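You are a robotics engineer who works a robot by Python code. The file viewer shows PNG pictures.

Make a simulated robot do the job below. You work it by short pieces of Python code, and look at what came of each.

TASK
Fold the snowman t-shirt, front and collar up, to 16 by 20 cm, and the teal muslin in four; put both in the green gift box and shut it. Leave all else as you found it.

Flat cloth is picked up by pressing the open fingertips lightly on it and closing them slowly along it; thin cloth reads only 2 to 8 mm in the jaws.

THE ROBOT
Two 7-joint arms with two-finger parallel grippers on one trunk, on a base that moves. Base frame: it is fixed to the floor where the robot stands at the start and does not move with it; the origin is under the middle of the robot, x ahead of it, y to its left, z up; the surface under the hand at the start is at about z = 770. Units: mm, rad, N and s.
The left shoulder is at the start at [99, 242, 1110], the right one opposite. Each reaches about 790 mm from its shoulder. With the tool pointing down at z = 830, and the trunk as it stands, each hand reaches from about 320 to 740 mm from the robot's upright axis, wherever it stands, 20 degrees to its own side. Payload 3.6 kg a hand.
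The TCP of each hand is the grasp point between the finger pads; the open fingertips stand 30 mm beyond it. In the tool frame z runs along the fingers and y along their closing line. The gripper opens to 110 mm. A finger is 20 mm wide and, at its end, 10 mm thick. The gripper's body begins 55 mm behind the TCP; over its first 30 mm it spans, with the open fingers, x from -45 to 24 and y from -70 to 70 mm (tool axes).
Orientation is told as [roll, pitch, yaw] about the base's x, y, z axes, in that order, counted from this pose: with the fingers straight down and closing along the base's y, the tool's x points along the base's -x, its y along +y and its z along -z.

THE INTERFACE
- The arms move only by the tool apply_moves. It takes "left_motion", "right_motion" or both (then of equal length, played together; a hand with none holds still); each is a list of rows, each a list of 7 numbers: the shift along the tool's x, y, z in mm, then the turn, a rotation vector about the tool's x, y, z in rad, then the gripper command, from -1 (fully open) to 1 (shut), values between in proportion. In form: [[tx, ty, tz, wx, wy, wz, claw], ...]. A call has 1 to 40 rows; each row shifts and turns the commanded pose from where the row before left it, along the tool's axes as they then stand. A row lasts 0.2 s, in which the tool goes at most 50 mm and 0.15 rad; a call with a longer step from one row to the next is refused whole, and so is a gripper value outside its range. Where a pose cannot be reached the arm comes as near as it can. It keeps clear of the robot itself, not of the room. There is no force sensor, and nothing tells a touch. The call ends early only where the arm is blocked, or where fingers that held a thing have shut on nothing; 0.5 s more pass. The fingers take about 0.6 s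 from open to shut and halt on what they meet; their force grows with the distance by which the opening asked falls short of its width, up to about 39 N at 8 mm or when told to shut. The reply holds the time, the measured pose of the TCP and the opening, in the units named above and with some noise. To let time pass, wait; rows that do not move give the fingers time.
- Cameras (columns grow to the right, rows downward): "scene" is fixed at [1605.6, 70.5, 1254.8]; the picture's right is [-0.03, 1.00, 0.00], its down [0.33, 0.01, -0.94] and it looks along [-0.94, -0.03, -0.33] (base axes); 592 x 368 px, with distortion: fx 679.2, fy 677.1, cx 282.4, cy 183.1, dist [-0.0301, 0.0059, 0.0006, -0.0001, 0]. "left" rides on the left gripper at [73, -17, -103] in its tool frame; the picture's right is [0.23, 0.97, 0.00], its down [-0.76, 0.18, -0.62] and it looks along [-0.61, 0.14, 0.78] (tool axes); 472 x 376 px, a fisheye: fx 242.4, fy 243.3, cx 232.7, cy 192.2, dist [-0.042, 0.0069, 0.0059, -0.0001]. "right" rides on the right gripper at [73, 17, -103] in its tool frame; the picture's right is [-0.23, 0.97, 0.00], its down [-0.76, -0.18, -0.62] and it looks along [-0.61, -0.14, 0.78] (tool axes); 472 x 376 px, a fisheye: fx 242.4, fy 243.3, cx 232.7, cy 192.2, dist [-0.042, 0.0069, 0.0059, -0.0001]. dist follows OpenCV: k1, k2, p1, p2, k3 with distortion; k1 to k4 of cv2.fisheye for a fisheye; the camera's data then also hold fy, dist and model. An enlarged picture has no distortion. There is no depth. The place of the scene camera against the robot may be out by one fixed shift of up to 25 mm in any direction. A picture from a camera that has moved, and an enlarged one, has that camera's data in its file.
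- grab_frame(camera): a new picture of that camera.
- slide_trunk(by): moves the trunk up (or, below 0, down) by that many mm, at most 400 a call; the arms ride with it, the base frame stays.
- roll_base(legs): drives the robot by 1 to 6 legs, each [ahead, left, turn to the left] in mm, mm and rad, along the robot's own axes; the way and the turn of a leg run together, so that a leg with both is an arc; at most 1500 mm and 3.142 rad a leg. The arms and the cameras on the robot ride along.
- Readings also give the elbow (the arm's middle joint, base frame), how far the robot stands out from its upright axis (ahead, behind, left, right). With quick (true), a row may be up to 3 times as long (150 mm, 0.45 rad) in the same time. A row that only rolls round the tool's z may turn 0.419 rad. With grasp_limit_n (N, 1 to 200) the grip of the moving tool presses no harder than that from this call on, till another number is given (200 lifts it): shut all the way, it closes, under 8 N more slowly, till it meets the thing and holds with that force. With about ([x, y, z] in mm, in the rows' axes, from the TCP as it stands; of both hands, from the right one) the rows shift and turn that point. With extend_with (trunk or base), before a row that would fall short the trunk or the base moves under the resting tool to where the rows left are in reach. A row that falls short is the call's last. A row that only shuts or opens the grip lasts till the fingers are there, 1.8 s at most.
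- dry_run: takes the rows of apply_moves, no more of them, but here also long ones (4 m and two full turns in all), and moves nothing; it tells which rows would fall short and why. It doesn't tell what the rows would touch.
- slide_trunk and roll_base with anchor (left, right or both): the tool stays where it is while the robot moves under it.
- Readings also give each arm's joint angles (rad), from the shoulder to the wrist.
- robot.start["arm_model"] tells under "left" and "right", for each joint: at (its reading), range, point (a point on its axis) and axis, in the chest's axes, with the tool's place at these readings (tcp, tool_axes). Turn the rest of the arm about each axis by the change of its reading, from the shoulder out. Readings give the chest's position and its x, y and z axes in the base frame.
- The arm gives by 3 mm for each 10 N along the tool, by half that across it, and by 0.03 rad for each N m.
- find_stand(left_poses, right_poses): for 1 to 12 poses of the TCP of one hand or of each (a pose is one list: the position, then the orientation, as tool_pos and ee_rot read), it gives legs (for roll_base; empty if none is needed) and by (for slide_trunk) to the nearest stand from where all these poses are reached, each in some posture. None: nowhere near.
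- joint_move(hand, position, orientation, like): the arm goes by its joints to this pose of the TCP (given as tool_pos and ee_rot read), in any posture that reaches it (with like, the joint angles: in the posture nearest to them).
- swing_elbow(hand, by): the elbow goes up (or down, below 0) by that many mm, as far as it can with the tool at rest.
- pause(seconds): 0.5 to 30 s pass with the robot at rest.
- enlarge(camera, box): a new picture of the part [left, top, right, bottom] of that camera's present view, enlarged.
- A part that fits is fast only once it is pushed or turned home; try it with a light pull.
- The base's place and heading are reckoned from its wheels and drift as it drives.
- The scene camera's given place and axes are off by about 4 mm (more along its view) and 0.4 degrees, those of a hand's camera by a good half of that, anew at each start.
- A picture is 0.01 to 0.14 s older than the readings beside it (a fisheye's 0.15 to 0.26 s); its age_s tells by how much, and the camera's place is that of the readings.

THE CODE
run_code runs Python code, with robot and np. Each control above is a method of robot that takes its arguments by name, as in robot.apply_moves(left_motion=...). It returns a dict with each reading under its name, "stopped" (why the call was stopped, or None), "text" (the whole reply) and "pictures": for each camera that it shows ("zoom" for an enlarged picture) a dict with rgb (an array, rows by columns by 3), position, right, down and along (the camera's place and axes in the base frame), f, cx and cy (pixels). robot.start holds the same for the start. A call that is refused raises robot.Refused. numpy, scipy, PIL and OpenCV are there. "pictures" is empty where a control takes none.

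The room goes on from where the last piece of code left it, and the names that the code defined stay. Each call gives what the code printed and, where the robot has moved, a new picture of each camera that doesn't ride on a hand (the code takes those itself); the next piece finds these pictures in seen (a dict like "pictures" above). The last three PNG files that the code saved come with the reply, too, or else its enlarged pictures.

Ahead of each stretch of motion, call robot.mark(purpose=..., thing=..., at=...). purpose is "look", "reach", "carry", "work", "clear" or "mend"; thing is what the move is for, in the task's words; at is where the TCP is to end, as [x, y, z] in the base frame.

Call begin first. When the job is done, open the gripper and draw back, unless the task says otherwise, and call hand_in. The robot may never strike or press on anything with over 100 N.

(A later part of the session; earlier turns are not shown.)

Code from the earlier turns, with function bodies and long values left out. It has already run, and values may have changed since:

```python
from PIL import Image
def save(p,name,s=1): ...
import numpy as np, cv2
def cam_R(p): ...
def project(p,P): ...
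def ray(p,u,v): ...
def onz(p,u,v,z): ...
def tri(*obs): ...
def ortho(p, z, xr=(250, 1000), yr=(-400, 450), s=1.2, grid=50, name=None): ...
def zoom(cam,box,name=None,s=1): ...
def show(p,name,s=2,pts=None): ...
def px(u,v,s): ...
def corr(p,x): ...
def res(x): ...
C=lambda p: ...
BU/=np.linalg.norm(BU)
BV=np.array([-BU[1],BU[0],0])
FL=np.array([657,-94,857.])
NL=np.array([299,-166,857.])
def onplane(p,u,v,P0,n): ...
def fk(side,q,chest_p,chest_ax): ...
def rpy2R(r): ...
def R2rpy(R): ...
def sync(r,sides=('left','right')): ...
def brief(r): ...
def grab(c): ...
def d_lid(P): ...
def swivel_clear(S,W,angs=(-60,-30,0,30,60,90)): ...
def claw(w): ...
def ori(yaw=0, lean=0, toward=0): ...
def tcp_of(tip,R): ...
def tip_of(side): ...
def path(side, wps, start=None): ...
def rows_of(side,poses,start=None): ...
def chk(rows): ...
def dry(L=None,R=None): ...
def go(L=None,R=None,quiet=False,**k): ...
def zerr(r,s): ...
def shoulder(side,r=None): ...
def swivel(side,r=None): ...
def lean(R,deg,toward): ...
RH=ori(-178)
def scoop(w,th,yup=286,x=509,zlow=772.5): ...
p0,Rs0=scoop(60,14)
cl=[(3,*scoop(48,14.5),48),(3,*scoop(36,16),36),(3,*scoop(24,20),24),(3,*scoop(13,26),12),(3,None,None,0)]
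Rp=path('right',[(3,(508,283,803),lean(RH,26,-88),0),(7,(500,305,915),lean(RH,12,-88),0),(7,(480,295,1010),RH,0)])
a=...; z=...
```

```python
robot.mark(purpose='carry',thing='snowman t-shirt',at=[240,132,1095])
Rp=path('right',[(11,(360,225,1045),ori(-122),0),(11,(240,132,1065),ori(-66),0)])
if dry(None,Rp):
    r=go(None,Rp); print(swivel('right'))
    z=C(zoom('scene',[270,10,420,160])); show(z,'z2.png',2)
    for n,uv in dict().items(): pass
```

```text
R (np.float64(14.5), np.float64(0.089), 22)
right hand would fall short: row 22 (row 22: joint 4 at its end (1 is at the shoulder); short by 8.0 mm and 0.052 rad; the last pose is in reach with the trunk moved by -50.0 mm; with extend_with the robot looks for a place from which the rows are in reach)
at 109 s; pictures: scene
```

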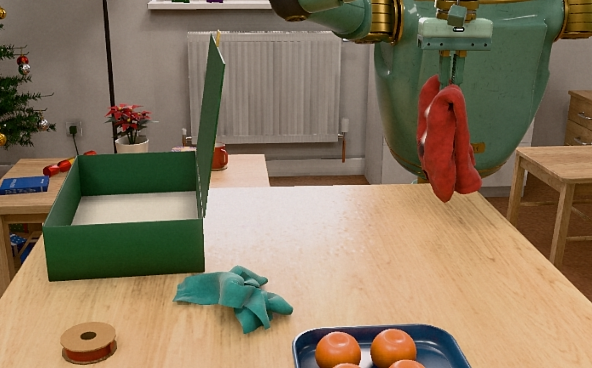

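```python
Rp=path('right',[(11,(362,205,1045),ori(-122),0),(11,(248,92,1068),ori(-66),0)])
if dry(None,Rp):
    robot.mark(purpose='carry',thing='snowman t-shirt',at=[248,92,1098])
    r=go(None,Rp); print(swivel('right'))
    z=C(zoom('scene',[255,15,405,155])); show(z,'z2.png',2)
```

```text
R (np.float64(15.3), np.float64(0.089), 22)
right hand would fall short: row 21, 22 (row 21: joint 6 at its end (1 is at the shoulder); short by 13.0 mm and 0.07 rad; another posture of the arm reaches the last pose; with extend_with the robot looks for a place from which the rows are in reach)
at 110 s; pictures: scene
```

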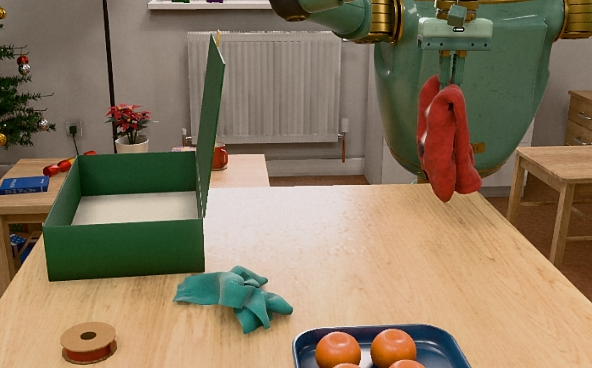

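```python
for end in [(248,92,1010),(252,70,1010),(262,60,1010)]:
    Rp=path('right',[(11,(365,200,1010),ori(-122),0),(11,end,ori(-66),0)])
    if dry(None,Rp):
        robot.mark(purpose='carry',thing='snowman t-shirt',at=[end[0],end[1],1040])
        r=go(None,Rp); print(swivel('right'))
        z=C(zoom('scene',[245,40,395,180])); show(z,'z2.png',2)
        break
```

```text
R (np.float64(14.9), np.float64(0.089), 22)
right hand would fall short: row 19, 20, 21, 22 (row 19: joint 4 at its end (1 is at the shoulder); short by 13.0 mm and 0.07 rad; the last pose is in reach with the trunk moved by -50.0 mm; with extend_with the robot looks for a place from which the rows are in reach)
R (np.float64(16.7), np.float64(0.089), 22)
right hand would fall short: row 20, 22 (row 20: joint 4 at its end (1 is at the shoulder); short by 9.0 mm and 0.052 rad; the last pose is in reach with the trunk moved by -50.0 mm; with extend_with the robot looks for a place from which the rows are in reach)
R (np.float64(17.1), np.float64(0.089), 22)
every row is in reach
t 115.2 stopped None base [-54.7, 415.1, 0.174] chest [44.8, 425.4, 1114.8]
  left [317.7, 731.8, 989.7] [0.004, 0.007, -1.201] open 49.7 elbow [117.9, 958.8, 1141.9] err [-2.4  1.9 -0.3]
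     q [1.974, 1.096, -1.503, 2.258, 2.468, -2.08, 0.506]
  right [260.3, 61.7, 1039.5] [-0.005, -0.005, -1.154] open 6.5 elbow [65.2, -117.7, 1092.9] err [-1.7  1.7 -0.5]
     q [2.145, 1.899, -1.227, 2.539, -2.257, 2.749, -2.269]
(-20, 178)
at 115 s; pictures: scene, z2.png
```

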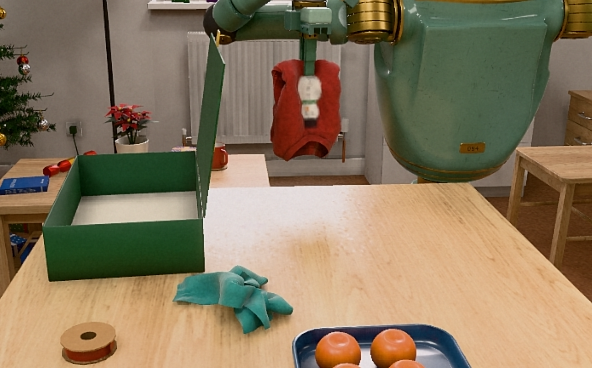

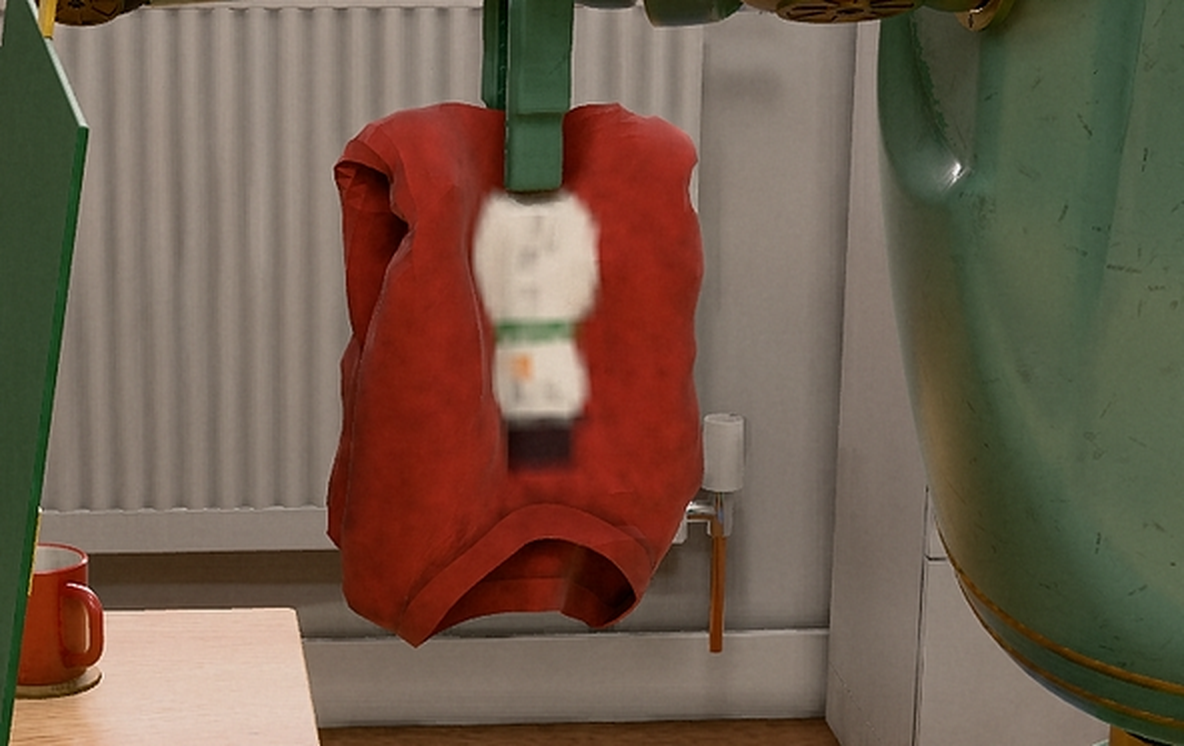

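```python
robot.mark(purpose='carry',thing='snowman t-shirt',at=[239,-444,1040])
r=robot.roll_base(legs=[[-45,-70,-0.12],[7,-240,-0.104],[101,-125,0]]); brief(r); sync(r)
z=C(zoom('scene',[0,20,240,290])); show(z,'z1.png',2)
a=zoom('right',[40,0,472,300]); show(a,'z2.png',1.8)
```

```text
t 120.2 stopped None base [13.6, -32.3, -0.054] chest [116.5, -40.3, 1113.6]
  left [447.2, 191.0, 989.0] [0.003, 0.007, -1.429] open 49.7 elbow [307.0, 454.0, 1145.0] err [ 127.1 -538.9   -1. ]
     q [1.991, 1.082, -1.508, 2.272, 2.48, -2.084, 0.536]
  right [239.3, -448.9, 1040.3] [0.0, -0.002, -1.382] open 6.5 elbow [-2.0, -576.9, 1090.0] err [-2.270e+01 -5.089e+02  3.000e-01]
     q [2.136, 1.939, -1.213, 2.534, -2.255, 2.742, -2.307]
at 121 s; pictures: scene, z1.png, z2.png
```

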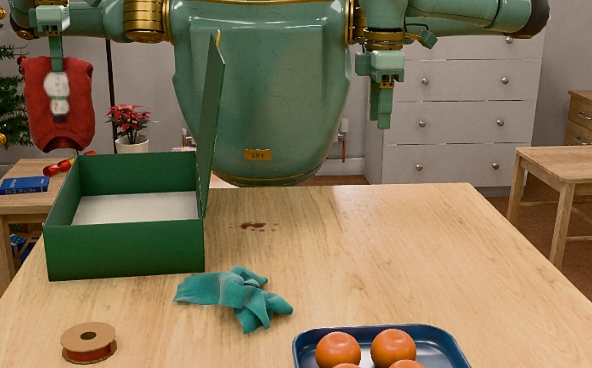

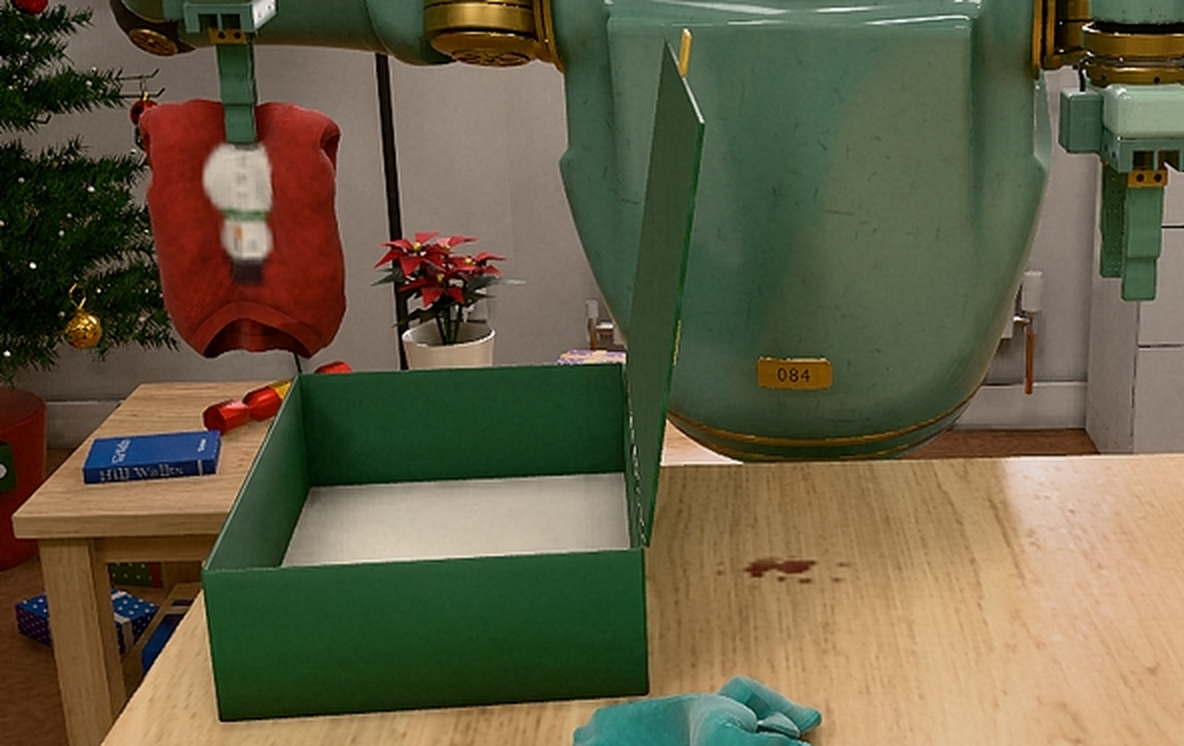

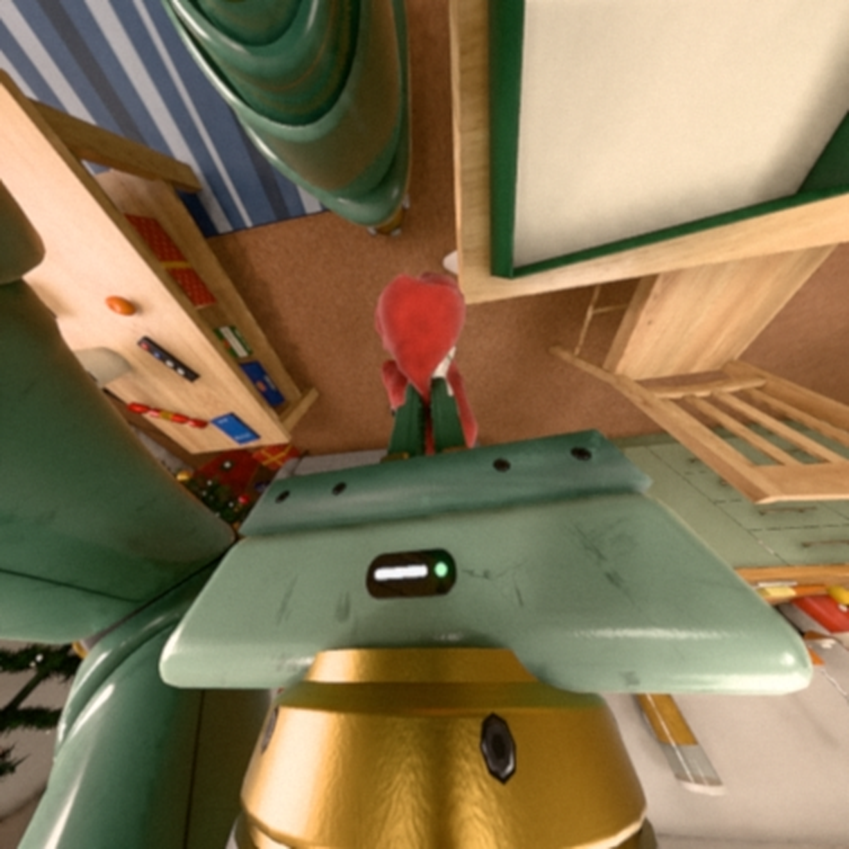

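```python
print('near-right top',onz(a,*px(512,277,1.8),857).round(),'bottom',onz(a,*px(493,276,1.8),770).round(),'table corner',onz(a,*px(467,303,1.8),770).round(),'wall',onz(a,*px(525,2,1.8),857).round(),onz(a,*px(845,193,1.8),857).round())
print('chair',[onz(a,*px(765,500,1.8),zz).round() for zz in (850,950)],onz(a,*px(553,348,1.8),0).round())
P0=np.array([255,-446,0.])
for n,uv in dict(top=(200,100),l=(146,200),r=(342,200),l2=(163,310),r2=(345,300),c1=(207,357),c2=(308,357),tip=(241,141)).items(): print(n,onplane(z,*px(*uv,2),P0,BU).round())
b=zoom('left',[40,0,430,300]); ortho(b,772,(250,900),(-200,300),1.4,name='o1.png')
```

```text
near-right top [ 341. -387.  857.] bottom [ 343. -389.  770.] table corner [ 307. -422.  770.] wall [ 315. -236.  857.] [ 642. -336.  857.]
chair [array([1141., -906.,  850.]), array([ 833., -723.,  950.])] [ 947. -763.    0.]
top [ 261. -476. 1040.]
l [ 270. -522.  967.]
r [ 242. -383.  963.]
l2 [ 270. -519.  882.]
r2 [ 243. -387.  885.]
c1 [ 264. -492.  844.]
c2 [ 249. -418.  841.]
tip [ 256. -451. 1009.]
at 123 s; pictures: o1.png
```

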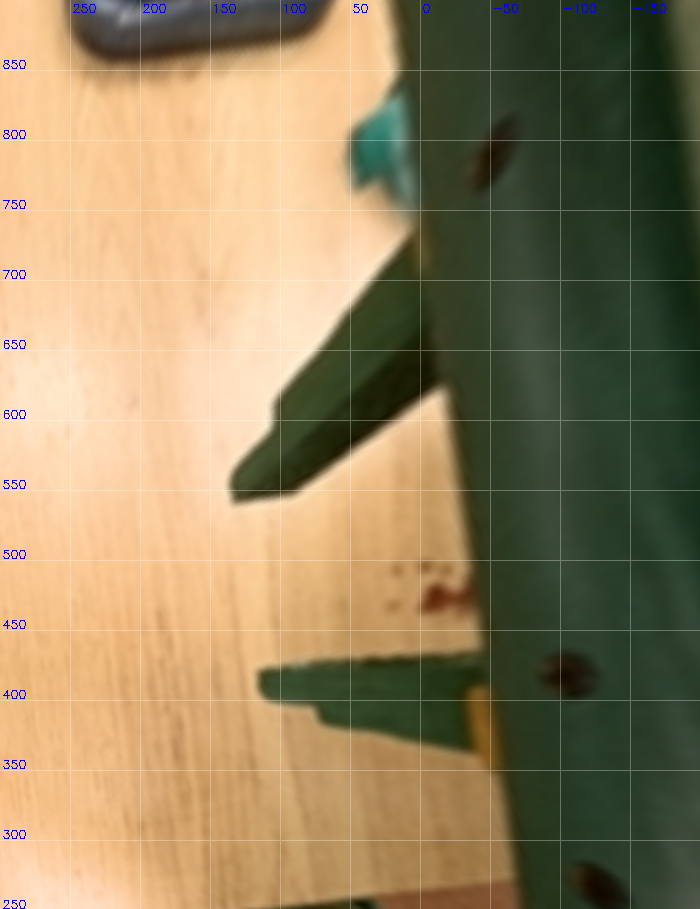

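```python
DR=np.array([-2,9,0.]); BC=np.array([501,-246.5,0])+DR; FL=FL+DR; NL=NL+DR
def bx(s,v,z): return BC+s*BU+v*BV+np.array([0,0,z])
YB=np.degrees(np.arctan2(BU[1],BU[0])); print(YB)
RB=ori(-90+YB)
def rb(t): return lean(RB,t,180+YB)
Rp=path('right',[(6,bx(-235,-95,1052),rb(6),0),(7,bx(-90,-22,1058),rb(8),0),(8,bx(85,-6,1042),rb(8),0),(5,bx(135,-5,992),rb(8),0),(4,bx(156,-5,950),rb(8),0)])
lay=[(3,bx(140,-5,925),rb(12),0),(4,bx(100,-5,885),rb(22),0),(5,bx(42,-5,836),rb(34),0),(5,bx(-12,-5,803),rb(44),0)]
ok=dry(None,Rp); dry(None,Rp[1::2]+path('right',lay,start=Rp[-1]))
if ok:
    robot.mark(purpose='carry',thing='snowman t-shirt',at=list(tcp_of(bx(-12,-5,803),rb(44)).round()))
    r=go(None,Rp); print(swivel('right'))
    z=C(zoom('scene',[20,60,240,290])); show(z,'z1.png',2)
    a=zoom('right',[40,0,430,280]); show(a,'z2.png',1.8)
```

```text
11.371474641021992
R (np.float64(25.3), np.float64(0.018), 30)
every row is in reach
R (np.float64(49.6), np.float64(0.044), 32)
right hand would fall short: row 29, 30, 31, 32 (row 29: joint 5 at its end (1 is at the shoulder); short by 5.0 mm and 0.017 rad; another posture of the arm reaches the last pose; with extend_with the robot looks for a place from which the rows are in reach)
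t 130.7 stopped None base [13.6, -32.4, -0.052] chest [117.0, -40.2, 1112.8]
  left [446.9, 192.3, 987.7] [0.003, 0.005, -1.428] open 49.7 elbow [305.8, 455.0, 1144.0] err [-0.3  1.3 -1.3]
     q [1.99, 1.087, -1.506, 2.276, 2.478, -2.084, 0.534]
  right [649.1, -213.8, 978.5] [0.138, -0.005, -1.375] open 6.5 elbow [384.9, -407.9, 1136.1] err [ 0.3 -1.3 -1.2]
     q [1.878, 0.456, -1.48, 1.337, -2.26, 1.941, -1.573]
(-1, 179)
at 131 s; pictures: scene, z1.png, z2.png
```

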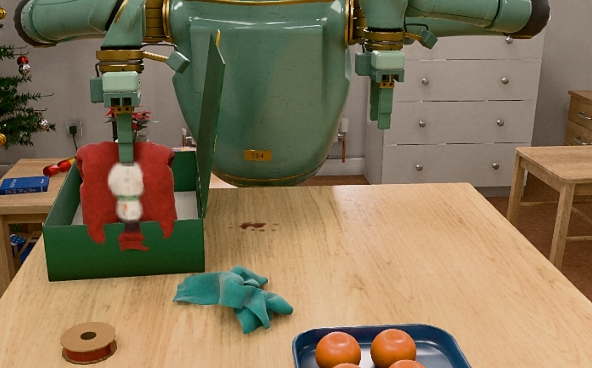

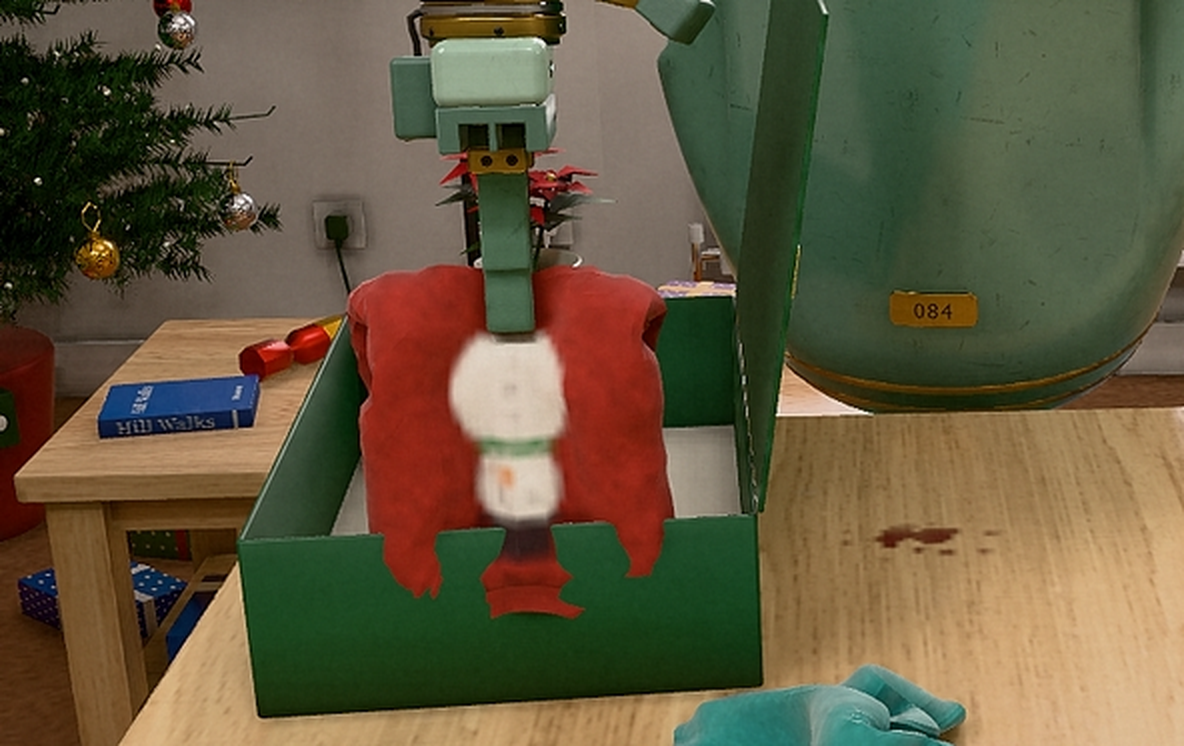

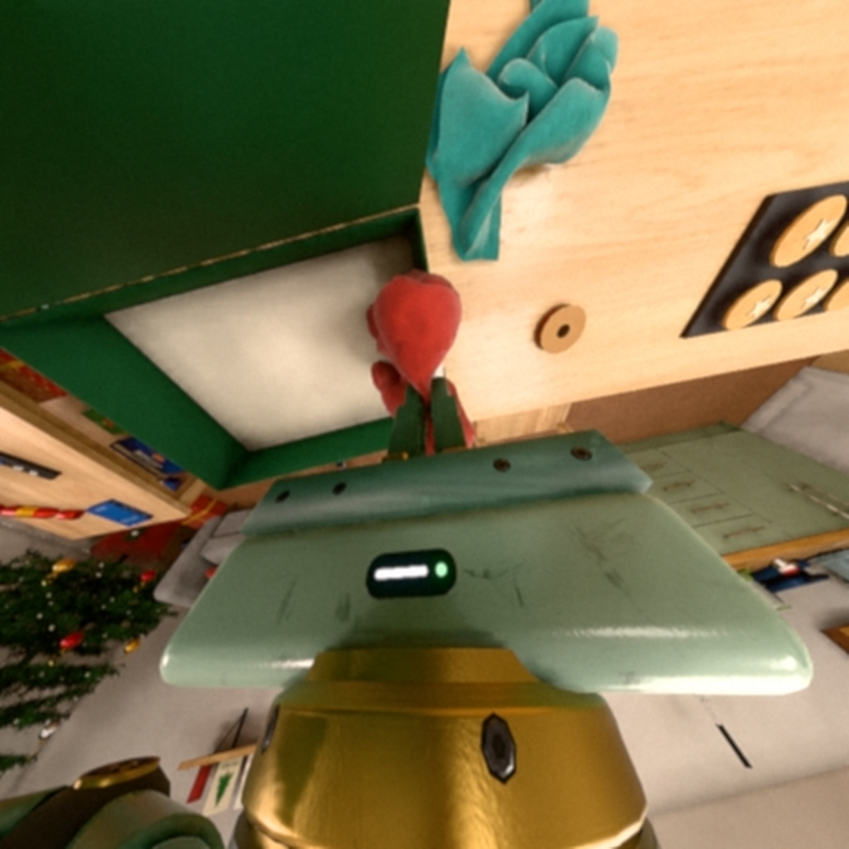

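```python
show(zoom('scene',[70,200,190,275]),'z1.png',1.8)
zmu=zoom('right',[210,0,330,130]); show(zmu,'z2.png',2)
zmu2=zoom('right',[130,0,400,200]); ortho(zmu2,780,(620,900),(-170,110),3.2,grid=20,name='o1.png')
```

```text
at 132 s; pictures: z1.png, z2.png, o1.png
```

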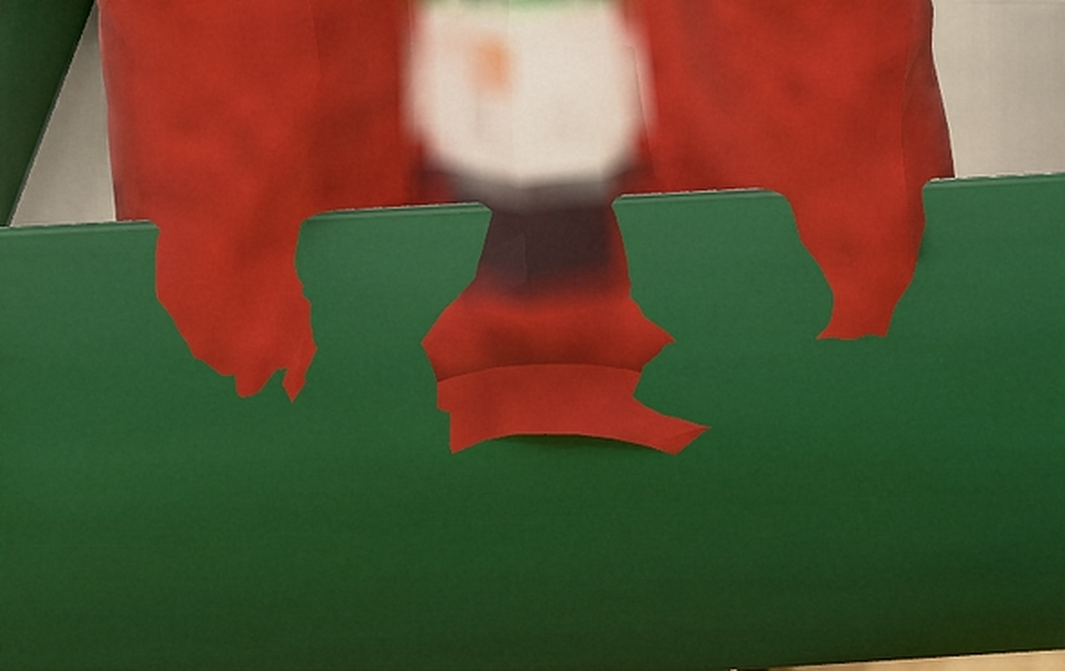

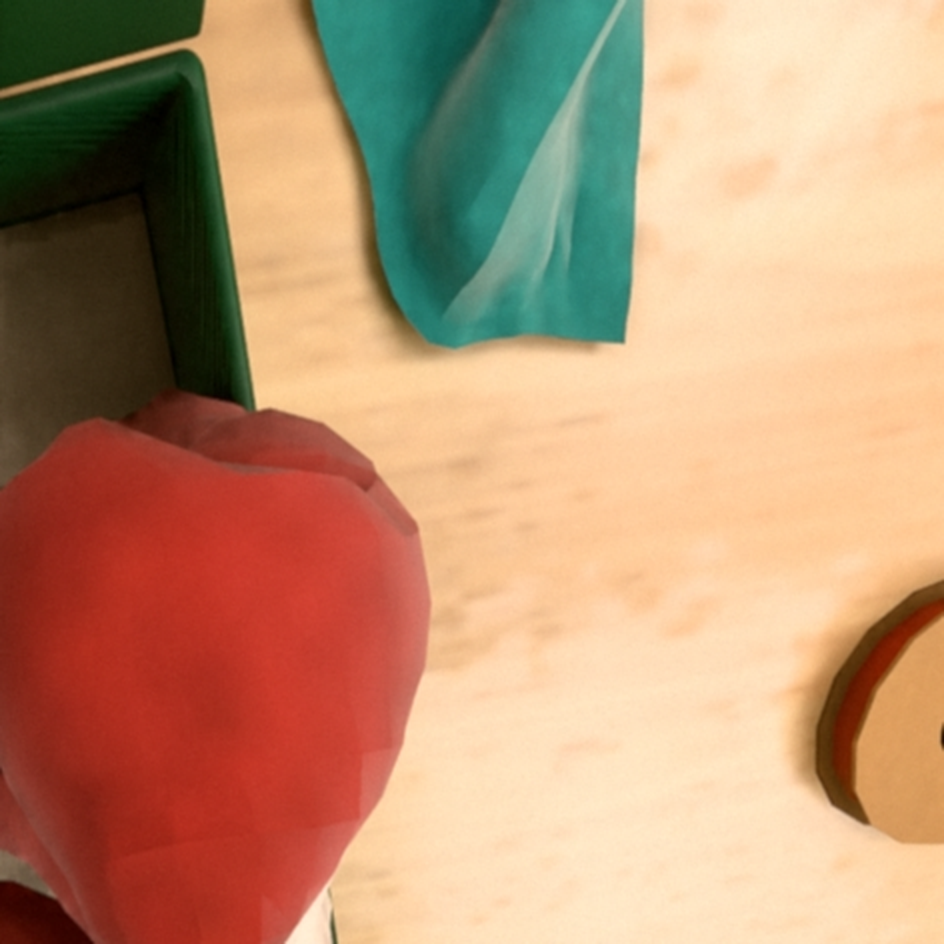

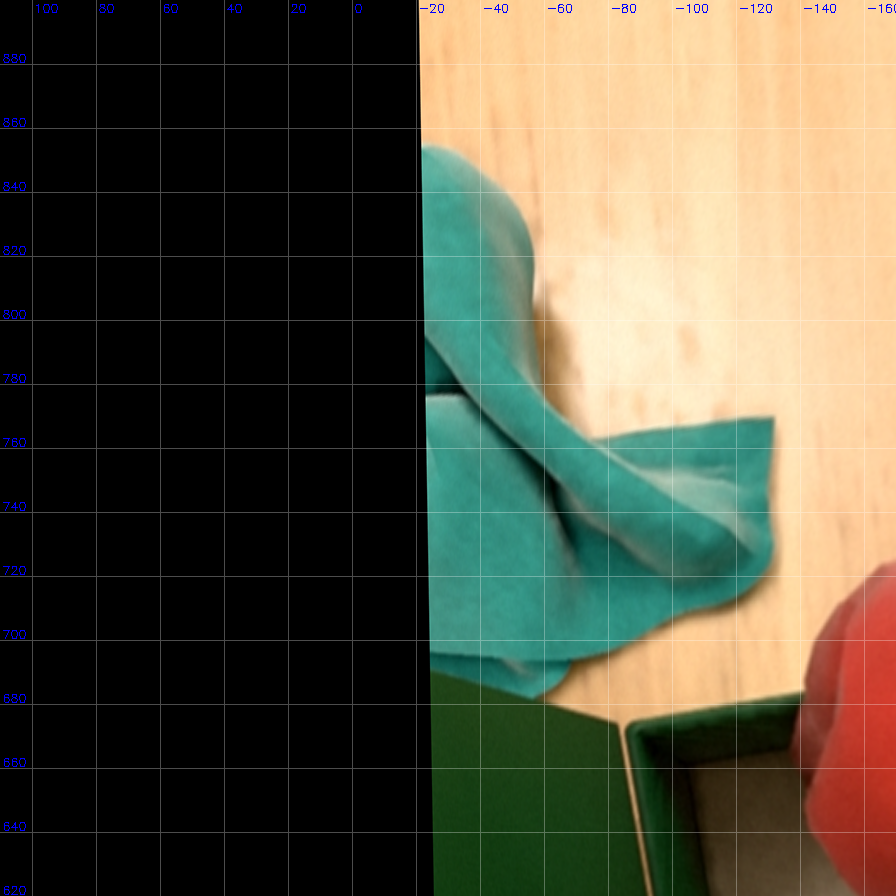

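```python
zmuA=zoom('right',[250,0,420,110]); 
robot.mark(purpose='mend',thing='snowman t-shirt',at=list(tcp_of(bx(122,-5,1003),rb(8)).round()))
Rp=path('right',[(6,bx(155,-5,1000),rb(8),0),(4,bx(122,-5,1005),rb(8),0)])
if dry(None,Rp):
    r=go(None,Rp)
    z=C(zoom('scene',[20,60,240,290])); show(z,'z1.png',2)
    a=zoom('right',[40,0,430,280]); show(a,'z2.png',1.8)
    zmuB=zoom('right',[270,20,400,150]); show(zmuB,'z3.png',2)
```

```text
R (np.float64(12.2), np.float64(0.0), 10)
every row is in reach
t 133.9 stopped None base [13.6, -32.4, -0.052] chest [116.8, -40.2, 1112.8]
  left [446.7, 192.3, 987.8] [0.003, 0.005, -1.428] open 49.7 elbow [305.8, 455.0, 1144.0] err [-0.5  1.3 -1.2]
     q [1.99, 1.087, -1.506, 2.274, 2.478, -2.084, 0.534]
  right [616.0, -220.2, 1033.9] [0.14, -0.005, -1.375] open 6.5 elbow [369.1, -427.9, 1169.0] err [ 0.5 -1.  -0.8]
     q [1.997, 0.529, -1.478, 1.473, -2.213, 2.047, -1.555]
at 135 s; pictures: scene, z1.png, z2.png, z3.png
```

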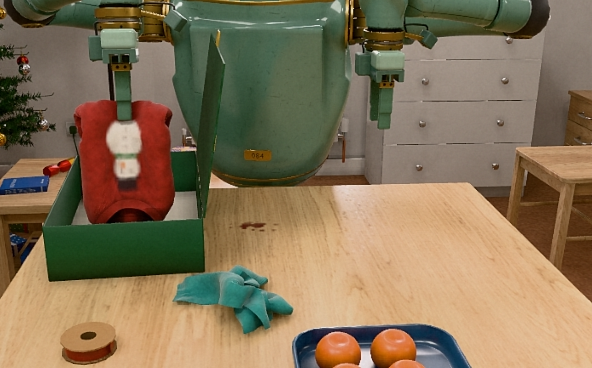

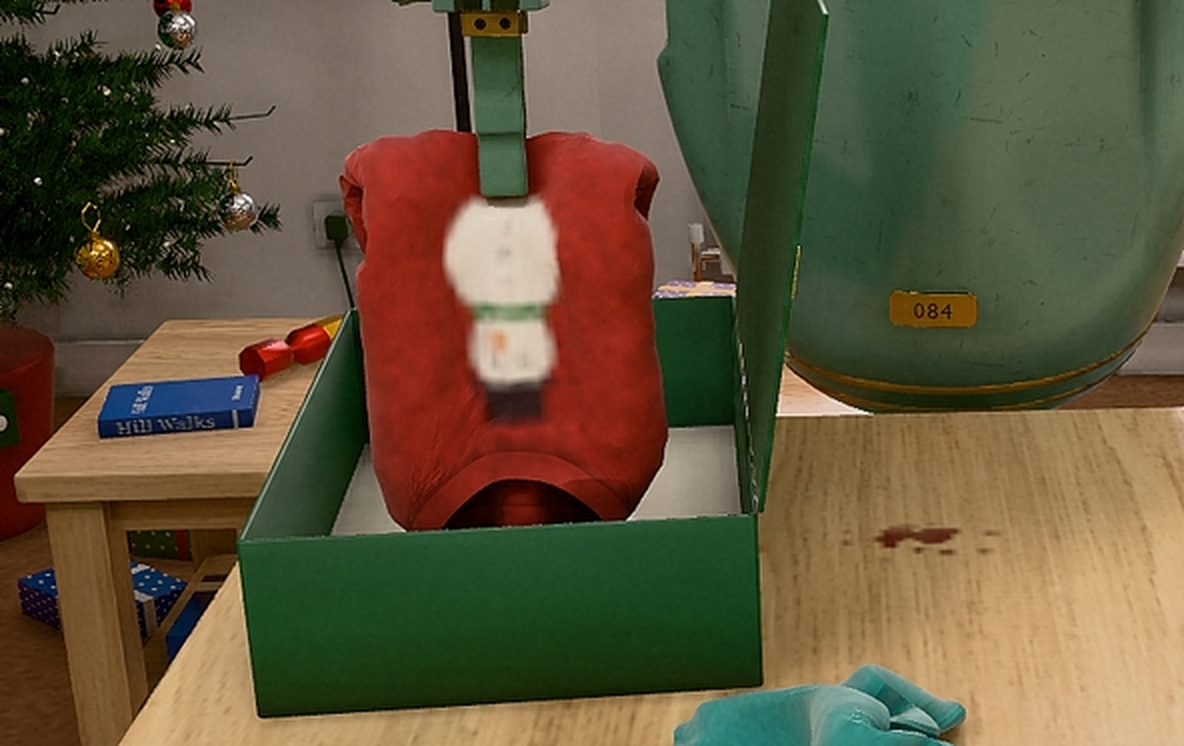

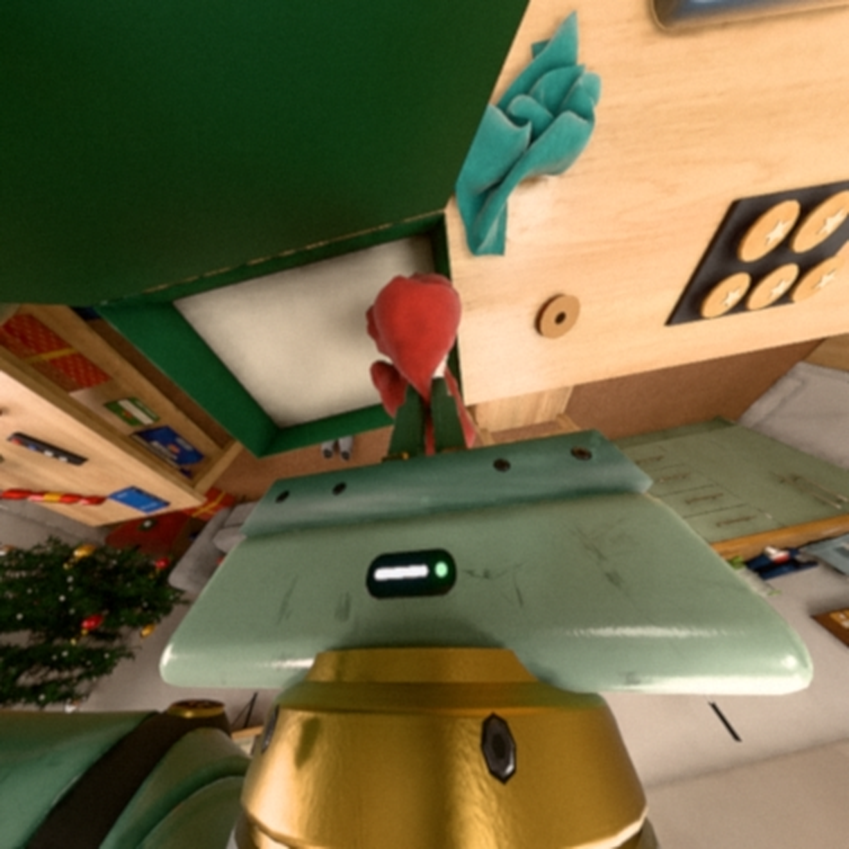

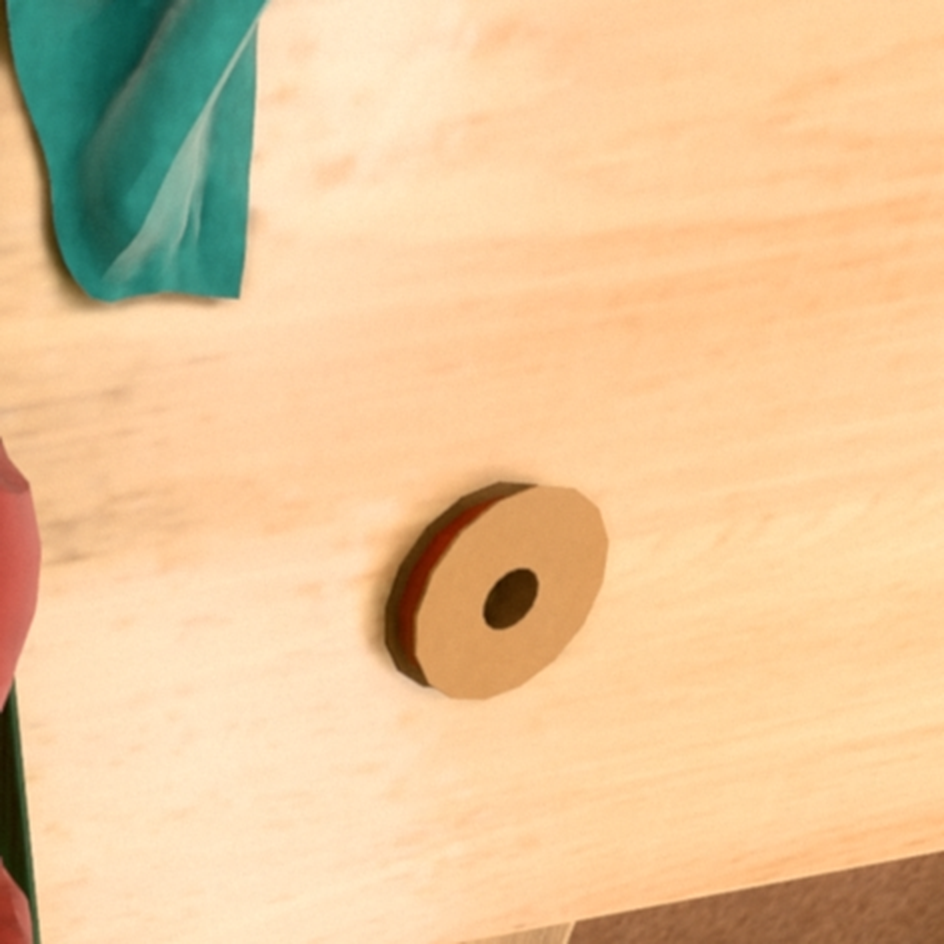

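```python
zmuC=zoom('right',[160,0,440,150])
for tl in (42,36,30,24):
    Rp=path('right',[(4,bx(134,-5,965),rb(8),0),(3,bx(138,-5,942),rb(8),0),(3,bx(120,-5,918),rb(12),0),(4,bx(82,-5,880),rb(tl*.5),0),(5,bx(28,-5,834),rb(tl*.8),0),(5,bx(-24,-5,803),rb(tl),0)])
    if dry(None,Rp): break
else: Rp=None
if Rp:
    print(tl)
    robot.mark(purpose='carry',thing='snowman t-shirt',at=list(Rp[-1][0].round()))
    r=go(None,Rp); print(swivel('right'))
    z=C(zoom('scene',[20,80,240,290])); show(z,'z1.png',2)
    a=zoom('right',[100,0,472,300]); show(a,'z2.png',1.8)
    show(zmuC,'z3.png',2)
```

```text
R (np.float64(15.9), np.float64(0.044), 24)
right hand would fall short: row 21, 22, 23, 24 (row 21: joint 5 at its end (1 is at the shoulder); short by 4.0 mm and 0.017 rad; another posture of the arm reaches the last pose; with extend_with the robot looks for a place from which the rows are in reach)
R (np.float64(15.7), np.float64(0.038), 24)
right hand would fall short: row 23, 24 (row 23: joint 5 at its end (1 is at the shoulder); short by 6.0 mm and 0.017 rad; another posture of the arm reaches the last pose; with extend_with the robot looks for a place from which the rows are in reach)
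R (np.float64(15.5), np.float64(0.031), 24)
every row is in reach
30
t 142.0 stopped None base [13.5, -32.4, -0.052] chest [116.3, -40.0, 1113.9]
  left [446.9, 192.3, 987.7] [0.003, 0.007, -1.428] open 49.7 elbow [305.8, 455.0, 1144.0] err [-0.3  1.3 -1.3]
     q [1.986, 1.087, -1.508, 2.274, 2.473, -2.082, 0.532]
  right [463.2, -250.8, 827.6] [0.513, 0.002, -1.375] open 6.2 elbow [266.9, -540.0, 1054.9] err [ 1.4 -0.7 -1.4]
     q [1.527, 1.012, -1.735, 2.391, -2.902, 1.471, -0.695]
(3, 145)
at 142 s; pictures: scene, z1.png, z2.png, z3.png
```

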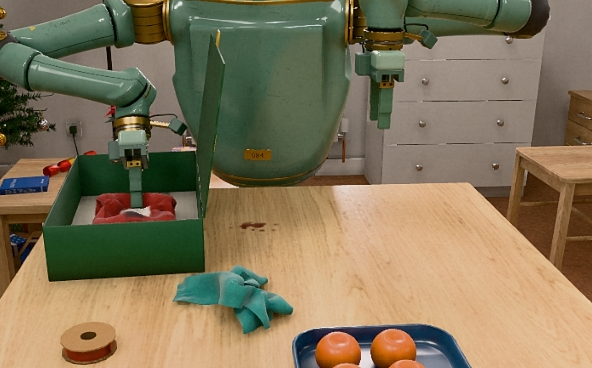

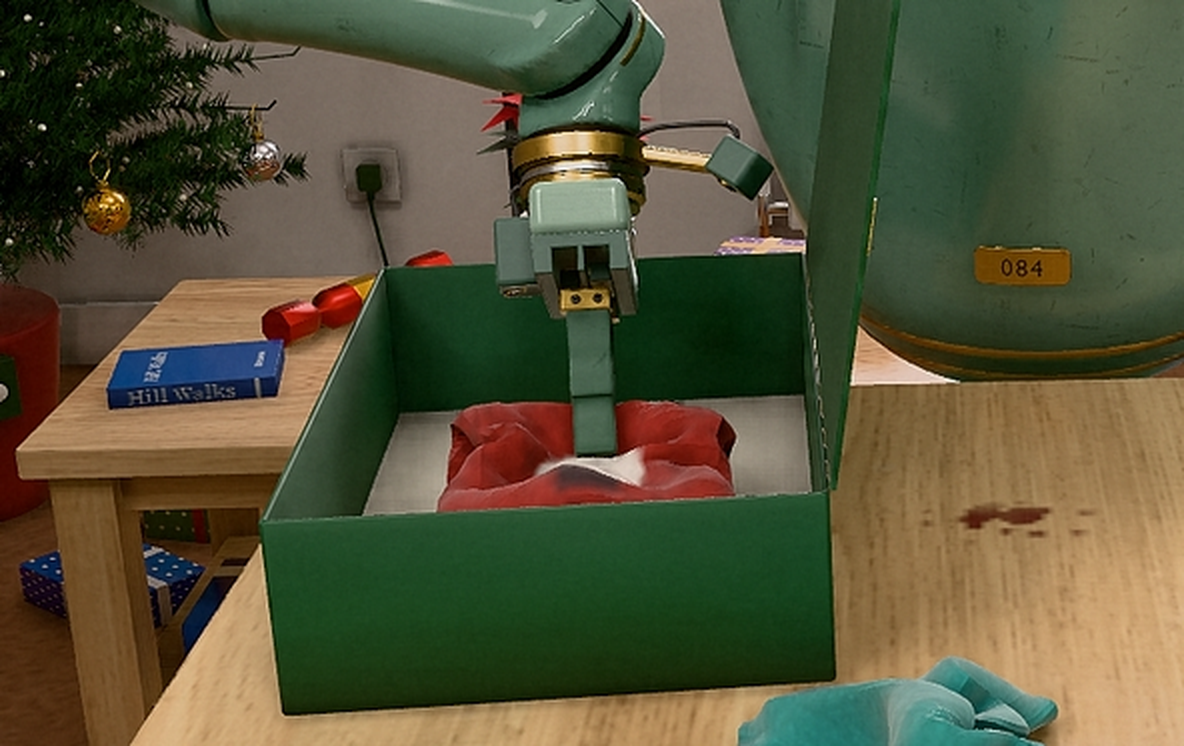

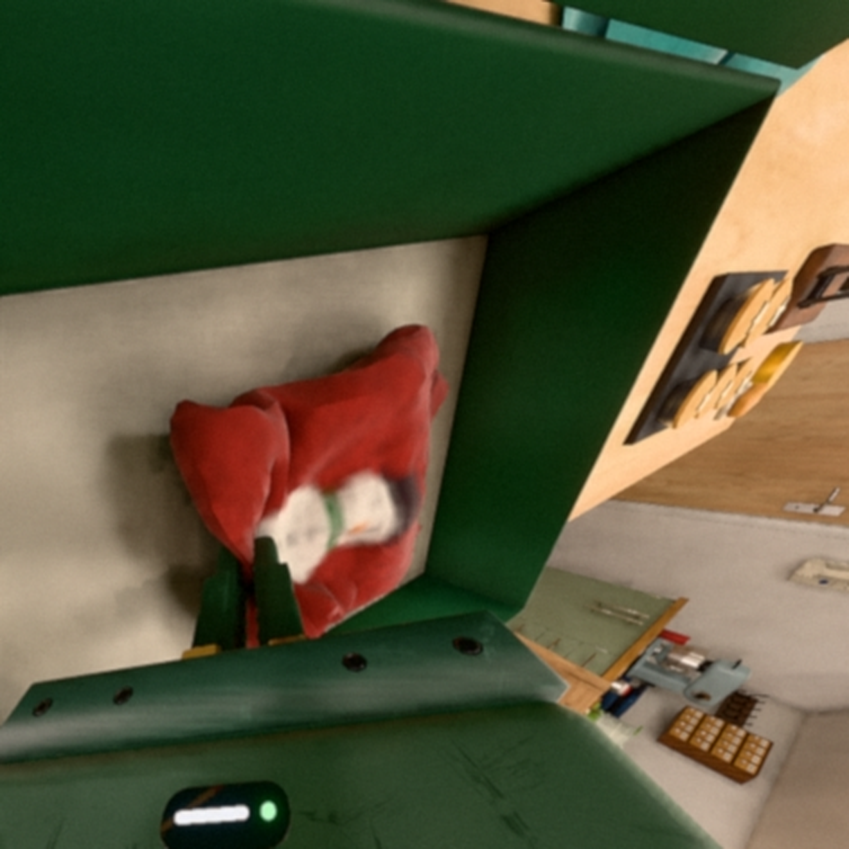

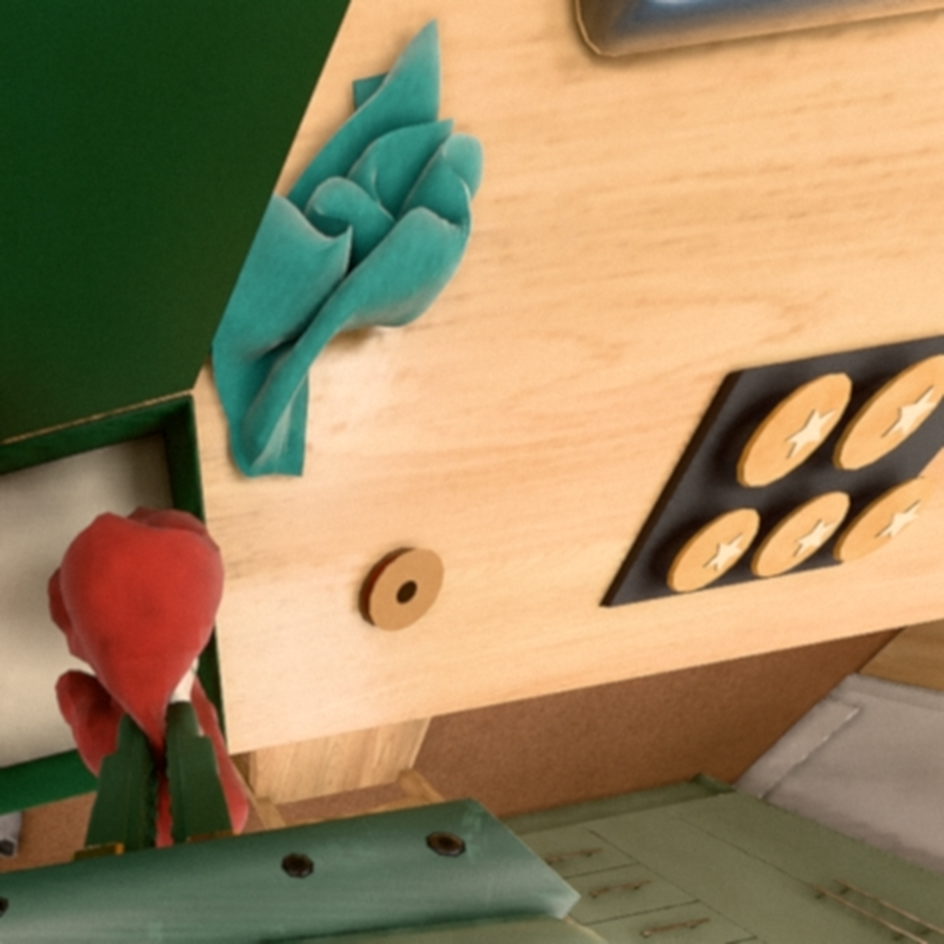

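```python
Rp=path('right',[(3,bx(-36,-5,800),rb(27),32),(4,bx(-72,-5,803),rb(18),36),(3,bx(-88,-5,835),rb(10),36),(8,bx(-10,-30,965),rb(0),40)])
if dry(None,Rp):
    robot.mark(purpose='clear',thing='snowman t-shirt',at=list(Rp[-1][0].round()))
    r=go(None,Rp); print(swivel('right'))
    z=C(zoom('scene',[50,160,220,260])); show(z,'z1.png',2)
    a=zoom('right',[160,20,420,220]); show(a,'z2.png',2)
    def orthobox(p,z,name,s=3,sr=(-190,190),vr=(-125,125),grid=20):
        H=int((sr[1]-sr[0])*s); W=int((vr[1]-vr[0])*s)
        S,V=np.meshgrid(sr[1]-np.arange(H)/s,vr[1]-np.arange(W)/s,indexing='ij')
        P=BC+S[...,None]*BU+V[...,None]*BV+np.array([0,0,z])
        uv=project(p,P).astype(np.float32); im=cv2.remap(np.ascontiguousarray(p['rgb']),uv[...,0],uv[...,1],cv2.INTER_CUBIC); ov=im.copy()
        for x in range(-200,201,grid):
            rr=int((sr[1]-x)*s); cc=int((vr[1]-x)*s); cv2.line(ov,(0,rr),(W,rr),(255,255,255),1); cv2.line(ov,(cc,0),(cc,H),(255,255,255),1)
        im=cv2.addWeighted(ov,.3,im,.7,0)
        for x in range(-200,201,grid):
            rr=int((sr[1]-x)*s); cc=int((vr[1]-x)*s); cv2.putText(im,str(x),(2,rr-2),0,.4,(255,255,0),1); cv2.putText(im,str(x),(cc+2,12),0,.4,(255,255,0),1)
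        Image.fromarray(im).save(name)
    orthobox(a,795,'o1.png',s=3.2,sr=(-90,190)); print((a['position']-BC)@BU,(a['position']-BC)@BV,a['position'][2])
```

```text
R (np.float64(28.5), np.float64(0.047), 18)
every row is in reach
t 146.9 stopped None base [13.6, -32.4, -0.052] chest [116.3, -40.0, 1113.9]
  left [446.8, 192.3, 987.8] [0.003, 0.005, -1.427] open 49.7 elbow [305.8, 455.0, 1144.0] err [-0.4  1.3 -1.2]
     q [1.986, 1.087, -1.508, 2.274, 2.473, -2.082, 0.532]
  right [496.4, -269.7, 993.4] [-0.002, 0.0, -1.374] open 38.3 elbow [310.1, -506.9, 1163.0] err [ 1.3 -0.8 -1.6]
     q [2.032, 0.845, -1.593, 1.969, -2.054, 2.018, -1.365]
(4, 203)
7.791472583860313 41.784003577624695 1096.3
at 147 s; pictures: scene, z1.png, z2.png, o1.png
```

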